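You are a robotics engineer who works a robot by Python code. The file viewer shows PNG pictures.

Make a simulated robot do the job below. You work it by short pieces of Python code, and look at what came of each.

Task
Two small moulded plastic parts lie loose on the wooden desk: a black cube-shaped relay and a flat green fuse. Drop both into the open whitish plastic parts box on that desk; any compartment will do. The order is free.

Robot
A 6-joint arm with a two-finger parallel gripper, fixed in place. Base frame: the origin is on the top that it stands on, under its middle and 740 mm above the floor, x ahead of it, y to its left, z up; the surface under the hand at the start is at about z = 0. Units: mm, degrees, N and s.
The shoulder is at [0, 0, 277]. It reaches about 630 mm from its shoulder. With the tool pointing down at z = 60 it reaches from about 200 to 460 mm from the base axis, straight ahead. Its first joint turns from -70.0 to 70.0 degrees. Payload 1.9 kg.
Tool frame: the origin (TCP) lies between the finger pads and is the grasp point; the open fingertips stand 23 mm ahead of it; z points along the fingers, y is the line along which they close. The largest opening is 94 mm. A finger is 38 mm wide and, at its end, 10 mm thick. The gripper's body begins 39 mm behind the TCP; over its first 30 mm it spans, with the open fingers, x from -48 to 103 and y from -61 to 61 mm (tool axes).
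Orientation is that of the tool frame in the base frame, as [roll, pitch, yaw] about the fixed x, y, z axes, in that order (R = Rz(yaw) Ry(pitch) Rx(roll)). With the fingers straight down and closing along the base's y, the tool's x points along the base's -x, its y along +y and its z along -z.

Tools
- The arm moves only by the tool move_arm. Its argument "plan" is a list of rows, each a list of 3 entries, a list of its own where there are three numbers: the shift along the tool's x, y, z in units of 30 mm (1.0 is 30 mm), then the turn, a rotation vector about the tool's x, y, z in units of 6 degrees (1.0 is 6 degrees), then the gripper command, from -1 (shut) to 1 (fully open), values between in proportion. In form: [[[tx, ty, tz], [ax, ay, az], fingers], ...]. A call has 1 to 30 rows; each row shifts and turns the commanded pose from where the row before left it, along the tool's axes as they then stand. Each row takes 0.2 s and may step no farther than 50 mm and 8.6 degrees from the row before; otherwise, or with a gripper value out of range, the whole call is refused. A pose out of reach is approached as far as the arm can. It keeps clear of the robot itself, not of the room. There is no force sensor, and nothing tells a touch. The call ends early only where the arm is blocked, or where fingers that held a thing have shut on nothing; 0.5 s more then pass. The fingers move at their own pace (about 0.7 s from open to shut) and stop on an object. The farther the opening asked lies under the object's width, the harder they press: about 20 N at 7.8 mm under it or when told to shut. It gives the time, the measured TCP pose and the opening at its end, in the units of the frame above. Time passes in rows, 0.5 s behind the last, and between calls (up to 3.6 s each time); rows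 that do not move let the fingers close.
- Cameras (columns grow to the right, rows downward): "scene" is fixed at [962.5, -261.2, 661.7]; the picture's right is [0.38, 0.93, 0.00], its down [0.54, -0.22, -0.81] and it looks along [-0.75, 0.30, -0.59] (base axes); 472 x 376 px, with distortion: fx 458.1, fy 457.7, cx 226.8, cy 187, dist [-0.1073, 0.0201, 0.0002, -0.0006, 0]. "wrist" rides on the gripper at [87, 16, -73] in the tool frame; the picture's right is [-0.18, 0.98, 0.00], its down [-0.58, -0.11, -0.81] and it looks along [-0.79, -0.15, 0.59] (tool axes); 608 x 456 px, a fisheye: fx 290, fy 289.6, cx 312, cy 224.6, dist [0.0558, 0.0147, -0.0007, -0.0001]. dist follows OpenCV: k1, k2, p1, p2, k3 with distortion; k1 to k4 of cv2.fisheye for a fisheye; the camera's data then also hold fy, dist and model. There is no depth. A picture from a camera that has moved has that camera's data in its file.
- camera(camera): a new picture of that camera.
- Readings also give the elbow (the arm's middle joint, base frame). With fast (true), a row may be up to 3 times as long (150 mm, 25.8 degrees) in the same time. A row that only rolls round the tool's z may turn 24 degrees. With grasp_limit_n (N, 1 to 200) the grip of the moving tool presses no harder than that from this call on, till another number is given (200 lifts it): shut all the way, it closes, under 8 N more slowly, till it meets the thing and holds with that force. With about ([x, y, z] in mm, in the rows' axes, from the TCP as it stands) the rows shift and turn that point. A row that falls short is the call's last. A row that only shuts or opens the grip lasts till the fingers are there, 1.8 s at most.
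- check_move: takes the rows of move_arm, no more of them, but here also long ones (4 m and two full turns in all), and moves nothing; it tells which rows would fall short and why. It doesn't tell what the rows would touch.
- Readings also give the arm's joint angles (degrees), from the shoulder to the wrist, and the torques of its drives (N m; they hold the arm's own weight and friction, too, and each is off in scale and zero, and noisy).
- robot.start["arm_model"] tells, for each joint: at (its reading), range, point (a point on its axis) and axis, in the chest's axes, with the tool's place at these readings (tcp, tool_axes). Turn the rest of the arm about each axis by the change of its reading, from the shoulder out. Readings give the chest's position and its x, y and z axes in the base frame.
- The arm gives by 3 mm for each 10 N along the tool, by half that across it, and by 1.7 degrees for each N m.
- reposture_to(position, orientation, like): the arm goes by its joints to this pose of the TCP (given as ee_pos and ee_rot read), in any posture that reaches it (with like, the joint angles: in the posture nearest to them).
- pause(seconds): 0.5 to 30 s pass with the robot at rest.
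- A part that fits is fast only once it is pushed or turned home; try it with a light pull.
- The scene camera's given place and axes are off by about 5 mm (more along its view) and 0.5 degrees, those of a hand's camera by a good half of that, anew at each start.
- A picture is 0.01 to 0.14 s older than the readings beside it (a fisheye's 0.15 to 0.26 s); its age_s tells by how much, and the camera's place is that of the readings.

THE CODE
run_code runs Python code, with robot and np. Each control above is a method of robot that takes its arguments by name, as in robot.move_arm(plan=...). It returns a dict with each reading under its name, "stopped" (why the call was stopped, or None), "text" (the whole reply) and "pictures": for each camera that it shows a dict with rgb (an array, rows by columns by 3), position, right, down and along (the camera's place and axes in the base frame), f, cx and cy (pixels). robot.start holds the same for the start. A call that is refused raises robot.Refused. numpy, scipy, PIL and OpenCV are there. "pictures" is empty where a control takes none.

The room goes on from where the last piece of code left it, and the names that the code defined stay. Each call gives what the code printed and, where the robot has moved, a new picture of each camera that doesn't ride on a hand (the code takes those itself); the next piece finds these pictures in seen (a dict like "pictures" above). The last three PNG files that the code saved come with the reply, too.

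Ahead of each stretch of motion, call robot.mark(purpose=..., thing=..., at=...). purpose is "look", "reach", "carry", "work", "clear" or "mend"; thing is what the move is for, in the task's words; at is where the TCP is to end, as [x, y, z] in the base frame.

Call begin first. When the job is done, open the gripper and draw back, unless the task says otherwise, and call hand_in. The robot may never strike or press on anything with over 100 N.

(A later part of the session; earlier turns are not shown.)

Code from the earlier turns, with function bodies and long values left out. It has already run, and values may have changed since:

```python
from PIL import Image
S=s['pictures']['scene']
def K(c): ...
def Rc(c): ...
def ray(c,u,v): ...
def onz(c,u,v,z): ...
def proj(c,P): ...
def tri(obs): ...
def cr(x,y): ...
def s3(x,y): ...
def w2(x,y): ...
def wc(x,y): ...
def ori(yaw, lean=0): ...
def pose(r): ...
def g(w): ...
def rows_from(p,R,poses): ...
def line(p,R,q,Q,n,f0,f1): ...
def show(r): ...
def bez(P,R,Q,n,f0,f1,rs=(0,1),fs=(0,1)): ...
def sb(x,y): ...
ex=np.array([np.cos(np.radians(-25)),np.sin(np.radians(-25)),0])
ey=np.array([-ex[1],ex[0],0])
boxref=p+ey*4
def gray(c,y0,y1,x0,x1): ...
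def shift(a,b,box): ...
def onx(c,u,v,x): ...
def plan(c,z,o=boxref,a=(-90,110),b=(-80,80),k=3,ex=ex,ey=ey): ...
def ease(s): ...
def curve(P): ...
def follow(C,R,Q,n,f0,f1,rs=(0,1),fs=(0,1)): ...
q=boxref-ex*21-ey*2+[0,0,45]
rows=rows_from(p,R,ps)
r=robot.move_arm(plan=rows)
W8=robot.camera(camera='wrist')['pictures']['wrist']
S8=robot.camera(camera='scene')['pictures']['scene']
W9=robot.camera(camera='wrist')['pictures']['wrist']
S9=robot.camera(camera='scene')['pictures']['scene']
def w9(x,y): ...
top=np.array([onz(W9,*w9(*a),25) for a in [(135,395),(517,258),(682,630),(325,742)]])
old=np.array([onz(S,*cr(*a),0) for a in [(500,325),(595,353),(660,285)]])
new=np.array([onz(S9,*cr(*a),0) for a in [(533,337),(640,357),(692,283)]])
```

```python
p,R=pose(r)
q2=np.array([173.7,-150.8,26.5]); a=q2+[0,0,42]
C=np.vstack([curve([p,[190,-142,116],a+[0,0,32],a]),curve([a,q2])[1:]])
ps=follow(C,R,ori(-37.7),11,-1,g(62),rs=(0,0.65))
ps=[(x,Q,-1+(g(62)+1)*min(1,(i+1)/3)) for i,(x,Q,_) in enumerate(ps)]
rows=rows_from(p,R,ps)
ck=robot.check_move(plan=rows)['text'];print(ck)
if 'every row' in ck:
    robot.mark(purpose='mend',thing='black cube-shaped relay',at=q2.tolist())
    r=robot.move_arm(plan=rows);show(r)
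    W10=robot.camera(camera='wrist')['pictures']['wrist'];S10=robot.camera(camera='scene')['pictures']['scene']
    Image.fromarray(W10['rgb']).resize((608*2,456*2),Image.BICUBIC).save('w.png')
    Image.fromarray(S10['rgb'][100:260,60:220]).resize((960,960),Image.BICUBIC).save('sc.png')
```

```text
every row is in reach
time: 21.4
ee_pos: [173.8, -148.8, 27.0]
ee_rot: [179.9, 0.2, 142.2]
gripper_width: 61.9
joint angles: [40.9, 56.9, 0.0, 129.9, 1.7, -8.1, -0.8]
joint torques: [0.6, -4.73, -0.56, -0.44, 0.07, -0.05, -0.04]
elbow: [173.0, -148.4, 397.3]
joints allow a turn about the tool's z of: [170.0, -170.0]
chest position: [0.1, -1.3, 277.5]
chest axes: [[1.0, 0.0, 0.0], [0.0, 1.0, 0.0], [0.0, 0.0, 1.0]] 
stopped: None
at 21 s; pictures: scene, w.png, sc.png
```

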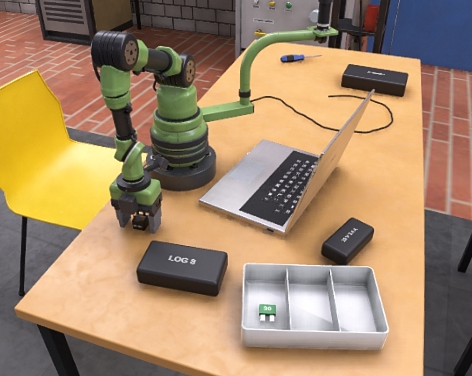

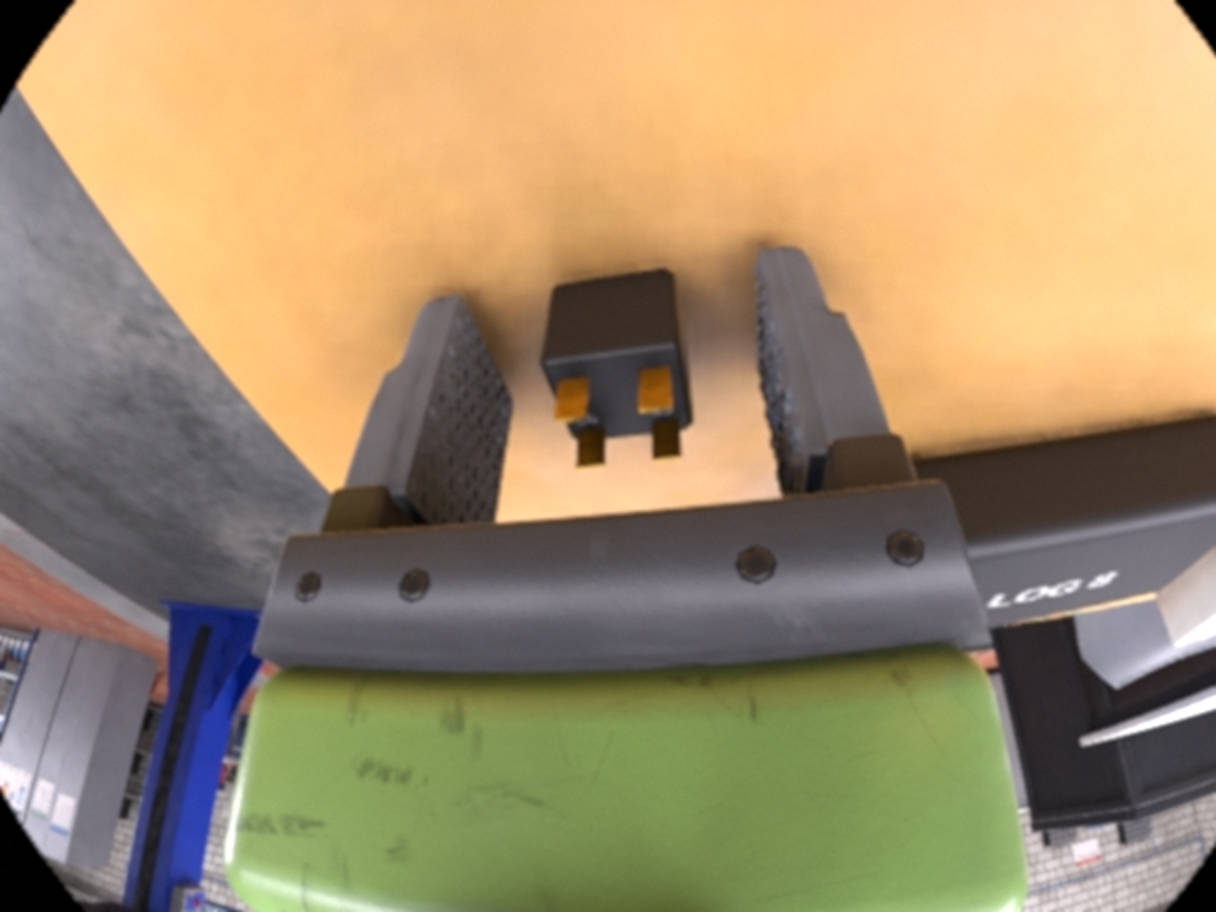

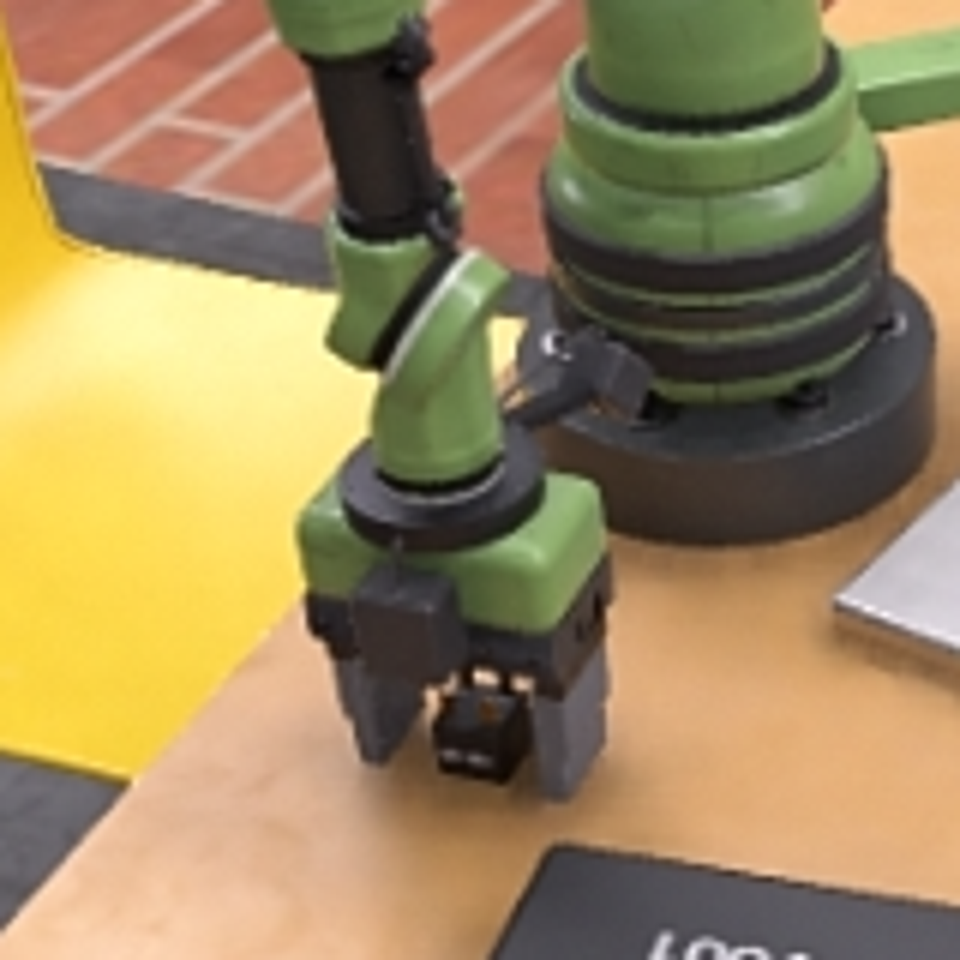

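```python
robot.mark(purpose='mend',thing='black cube-shaped relay',at=r['ee_pos'])
r=robot.move_arm(plan=[[[0,0,0],[0,0,0],-1]]);show(r)
W11=robot.camera(camera='wrist')['pictures']['wrist']
p,R=pose(r)
if 24<r['gripper_width']<30:
    robot.mark(purpose='carry',thing='black cube-shaped relay',at=q.tolist())
    r=robot.move_arm(plan=rows_from(p,R,bez([p,p+[0,0,25],p+[6,3,42]],R,R,5,-1,-1)));show(r)
W12=robot.camera(camera='wrist')['pictures']['wrist']
Image.fromarray(np.hstack([c['rgb'][100:280,210:410] for c in (W11,W12)])).resize((1400,630),Image.BICUBIC).save('w.png')
```

```text
time: 22.2
ee_pos: [173.9, -148.9, 26.9]
ee_rot: [179.9, 0.2, 142.2]
gripper_width: 27.4
joint angles: [40.9, 57.0, 0.0, 129.9, 1.7, -8.1, -0.8]
joint torques: [0.44, -5.16, -0.64, -0.1, 0.03, 0.06, -0.04]
elbow: [173.0, -148.4, 397.3]
joints allow a turn about the tool's z of: [170.0, -170.0]
chest position: [0.1, -1.3, 277.5]
chest axes: [[1.0, 0.0, 0.0], [0.0, 1.0, 0.0], [0.0, 0.0, 1.0]] 
stopped: None
time: 23.8
ee_pos: [180.6, -146.9, 67.6]
ee_rot: [179.9, 0.2, 142.3]
gripper_width: 27.4
joint angles: [39.2, 46.4, 0.0, 132.3, -0.2, 1.2, -1.9]
joint torques: [0.19, -5.25, -0.62, -0.77, 0.13, 0.11, -0.09]
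elbow: [156.8, -131.0, 437.1]
joints allow a turn about the tool's z of: [210.0, -200.0]
chest position: [0.1, -1.3, 277.5]
chest axes: [[1.0, 0.0, 0.0], [0.0, 1.0, 0.0], [0.0, 0.0, 1.0]] 
stopped: None
at 24 s; pictures: scene, w.png
```

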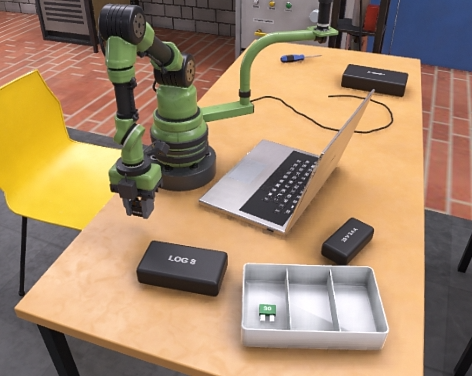

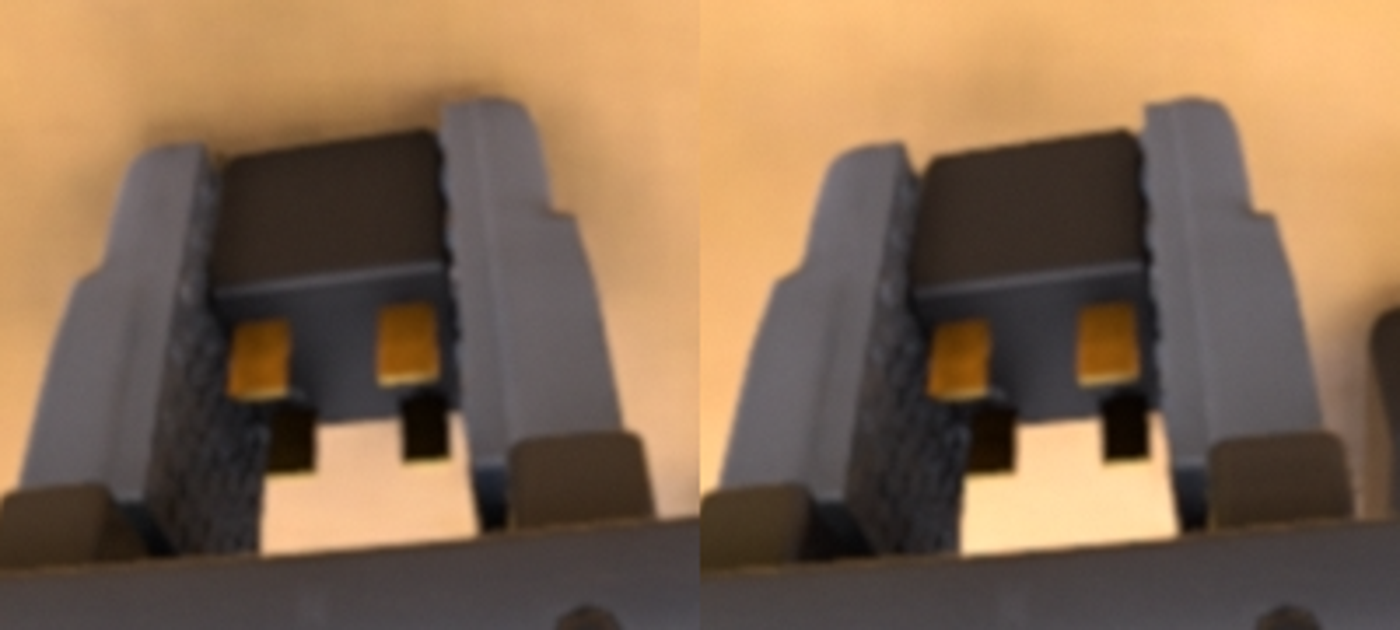

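```python
p,R=pose(r)
q=boxref-ex*21-ey*2+[0,0,43]; a=q+[0,0,45]
C=np.vstack([curve([p,p+[30,16,70],a+[0,0,72],a]),curve([a,q])[1:]])
ps=follow(C,R,ori(-25,10),19,-1,-1,rs=(0.0,0.83))
for x,_,_ in ps: print(x, round((x-boxref)@ex),round((x-boxref)@ey))
rows=rows_from(p,R,ps)
ck=robot.check_move(plan=rows)['text'];print(ck)
if 'every row' in ck:
    robot.mark(purpose='carry',thing='black cube-shaped relay',at=q.tolist())
    r=robot.move_arm(plan=rows);show(r)
    W8=robot.camera(camera='wrist')['pictures']['wrist'];S8=robot.camera(camera='scene')['pictures']['scene']
    Image.fromarray(W8['rgb']).resize((608*2,456*2),Image.BICUBIC).save('w.png')
    Image.fromarray(S8['rgb'][200:360,230:400]).resize((170*6,160*6),Image.BICUBIC).save('sb.png')
```

```text
[ 181.1 -146.6   68.8] -207 -266
[ 183.5 -145.3   73.2] -205 -264
[ 189.4 -142.1   80.9] -201 -258
[ 200.2 -136.    90.7] -194 -248
[ 216.5 -126.7  101.1] -183 -233
[ 238.1 -114.4  110.8] -169 -213
[264.  -99.5 119.3] -151 -188
[293.4 -82.6 126. ] -132 -161
[324.9 -64.5 130.4] -111 -131
[357.2 -45.8 132.2] -90 -100
[388.9 -27.5 130.9] -69 -70
[418.5 -10.4 125.8] -49 -42
[443.8   4.2 115.5] -32 -18
[459.6  13.4  96.8] -22 -3
[461.   14.2  75.6] -21 -2
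[461.   14.2  59.7] -21 -2
[461.   14.2  49.5] -21 -2
[461.   14.2  44.4] -21 -2
[461.   14.2  43. ] -21 -2
every row is in reach
time: 28.0
ee_pos: [460.2, 14.5, 42.1]
ee_rot: [-179.8, 9.9, 155.1]
gripper_width: 27.4
joint angles: [-3.6, 78.3, 0.0, 47.4, -21.0, 53.5, 18.8]
joint torques: [0.47, -8.25, -0.65, -3.17, -0.03, -0.2, -0.03]
elbow: [257.1, 14.6, 307.6]
joints allow a turn about the tool's z of: [150.0, -190.0]
chest position: [0.1, -1.3, 277.5]
chest axes: [[1.0, 0.0, 0.0], [0.0, 1.0, 0.0], [0.0, 0.0, 1.0]] 
stopped: None
at 28 s; pictures: scene, w.png, sb.png
```

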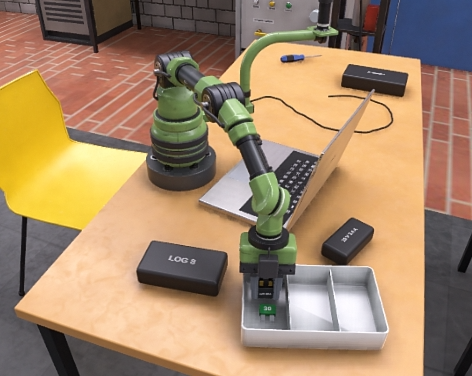

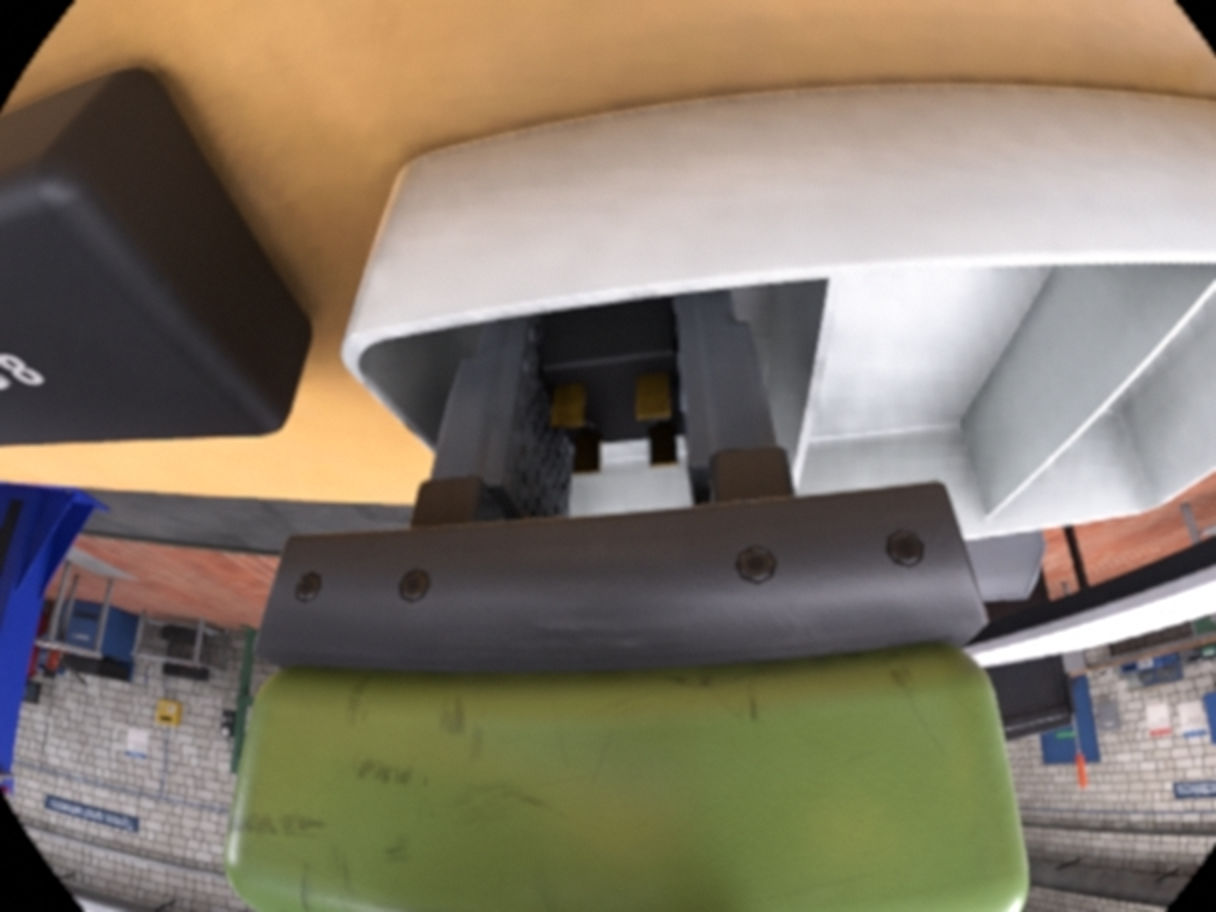

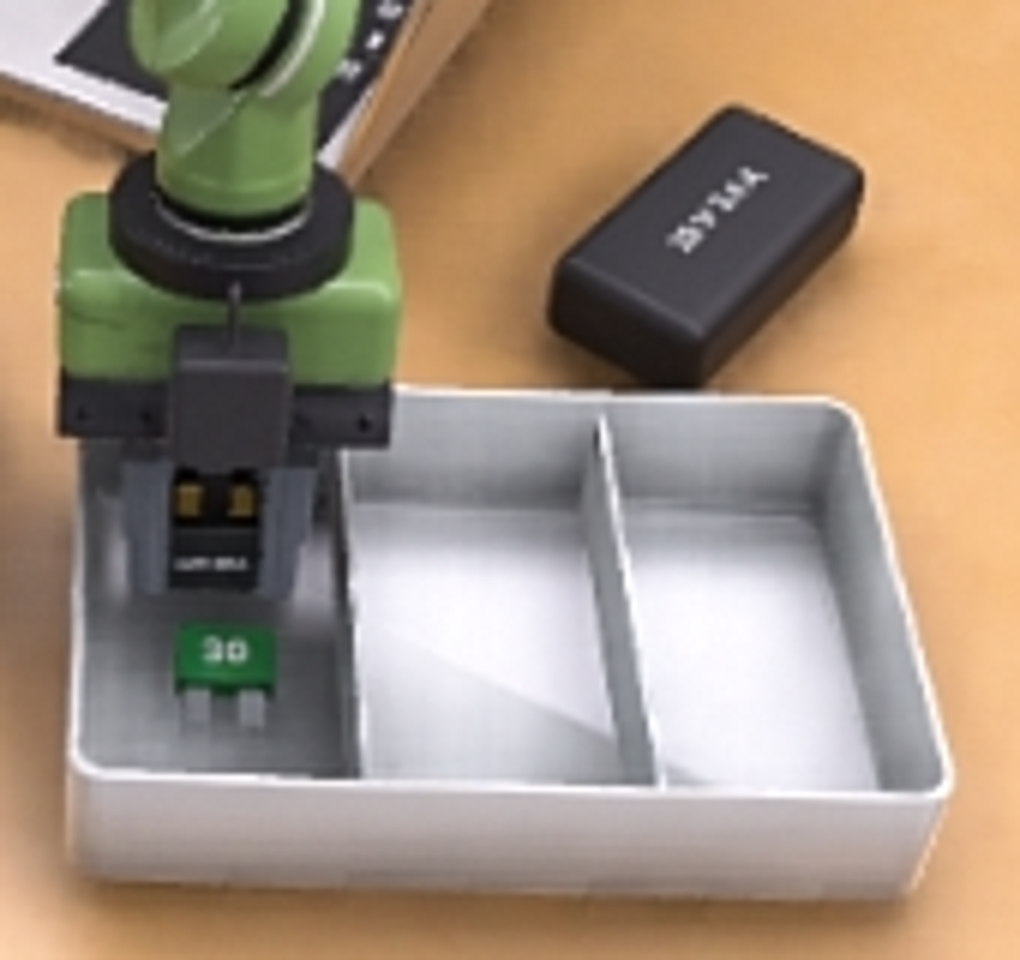

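```python
p,R=pose(r)
a=p+[0,0,50]; e=np.array([440,-5,170.])
C=np.vstack([curve([p,a]),curve([a,a+[0,0,40],e])[1:]])
ps=follow(C,R,R,9,g(36),1,fs=(0.45,0.95))
ps=[(p,R,g(36))]*2+ps
rows=rows_from(p,R,ps)
ck=robot.check_move(plan=rows)['text'];print(ck)
if 'every row' in ck:
    robot.mark(purpose='clear',thing='black cube-shaped relay',at=e.tolist())
    r=robot.move_arm(plan=rows);show(r)
    WF=robot.camera(camera='wrist')['pictures']['wrist'];SF=robot.camera(camera='scene')['pictures']['scene']
    Image.fromarray(WF['rgb']).resize((608*2,456*2),Image.BICUBIC).save('w.png')
    Image.fromarray(SF['rgb']).resize((472*3,376*3),Image.BICUBIC).save('s.png')
    print('box',shift(S,SF,(275,355,320,395)),'log',shift(S,SF,(240,300,130,230)),'laptop',shift(S,SF,(90,190,305,380)))
```

```text
every row is in reach
time: 30.7
ee_pos: [440.1, -6.6, 169.6]
ee_rot: [180.0, 9.7, 155.0]
gripper_width: 93.7
joint angles: [-0.9, 54.6, 0.0, 62.7, -22.3, 63.3, 11.3]
joint torques: [0.08, -8.28, -0.59, -2.65, -0.1, 0.0, -0.01]
elbow: [226.3, 2.7, 406.4]
joints allow a turn about the tool's z of: [160.0, -180.0]
chest position: [0.1, -1.3, 277.5]
chest axes: [[1.0, 0.0, 0.0], [0.0, 1.0, 0.0], [0.0, 0.0, 1.0]] 
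stopped: None
box [0.8399999737739563, 0.0] log [0.07999999821186066, 0.12999999523162842] laptop [-0.029999999329447746, -0.009999999776482582]
at 31 s; pictures: scene, w.png, s.png
```

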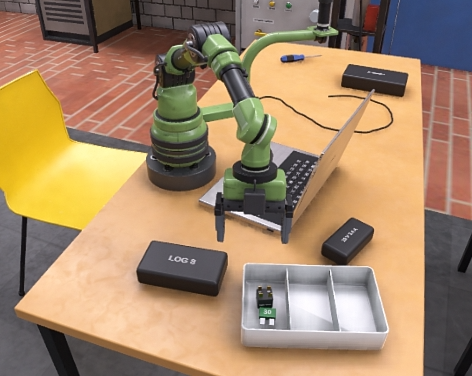

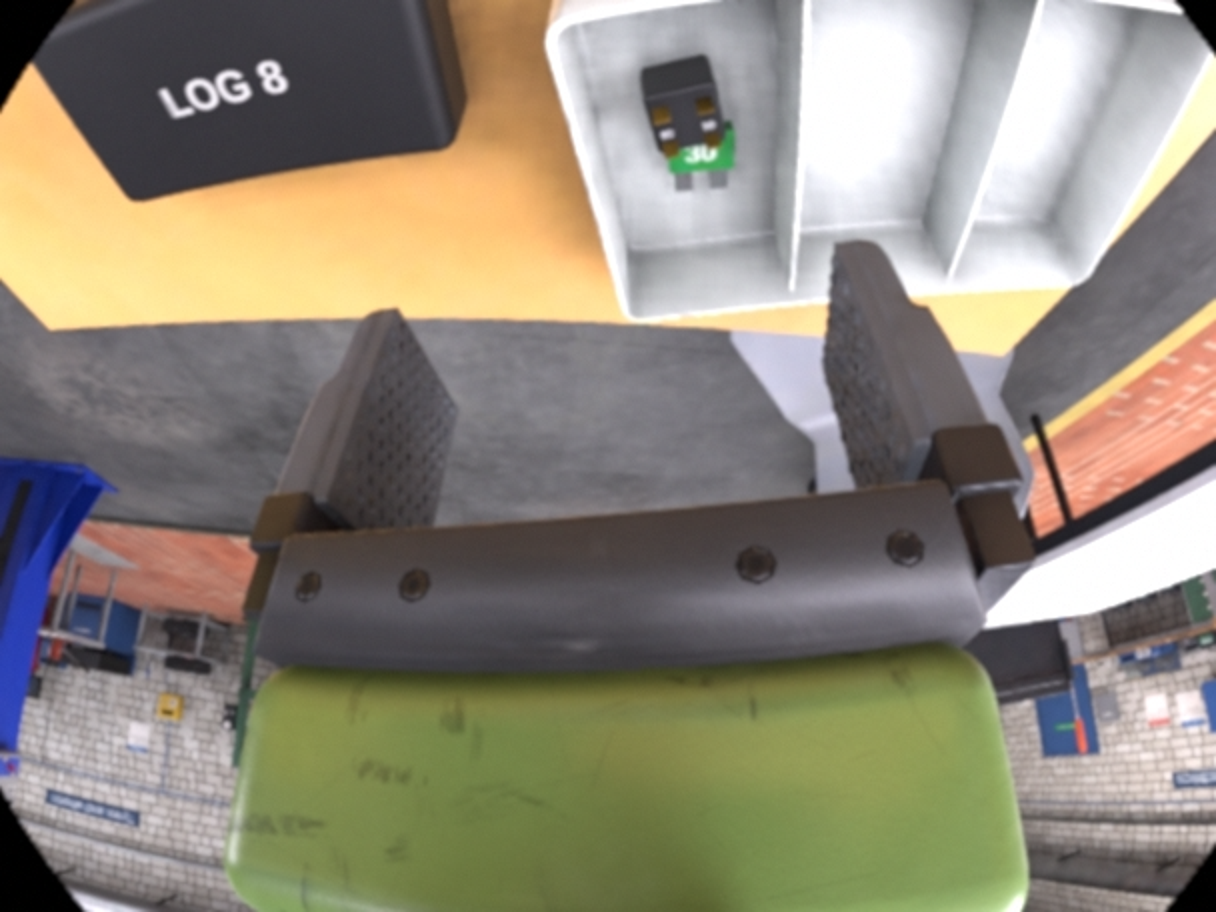

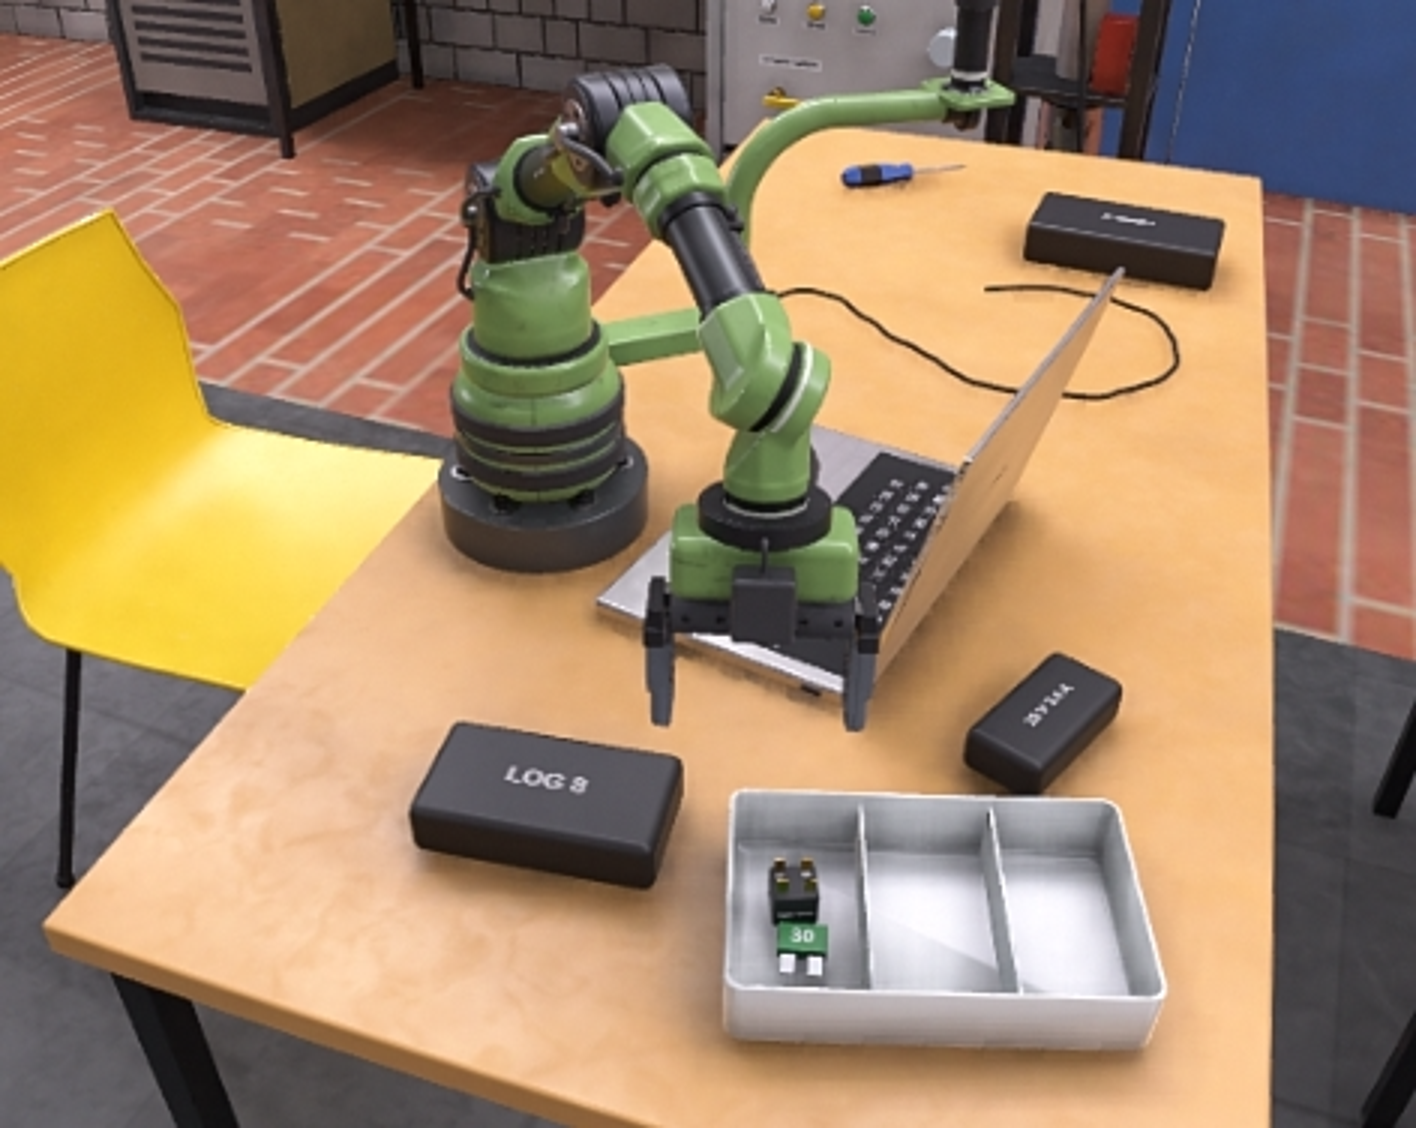

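Request:
hand_in()

```text
Handed in.
```

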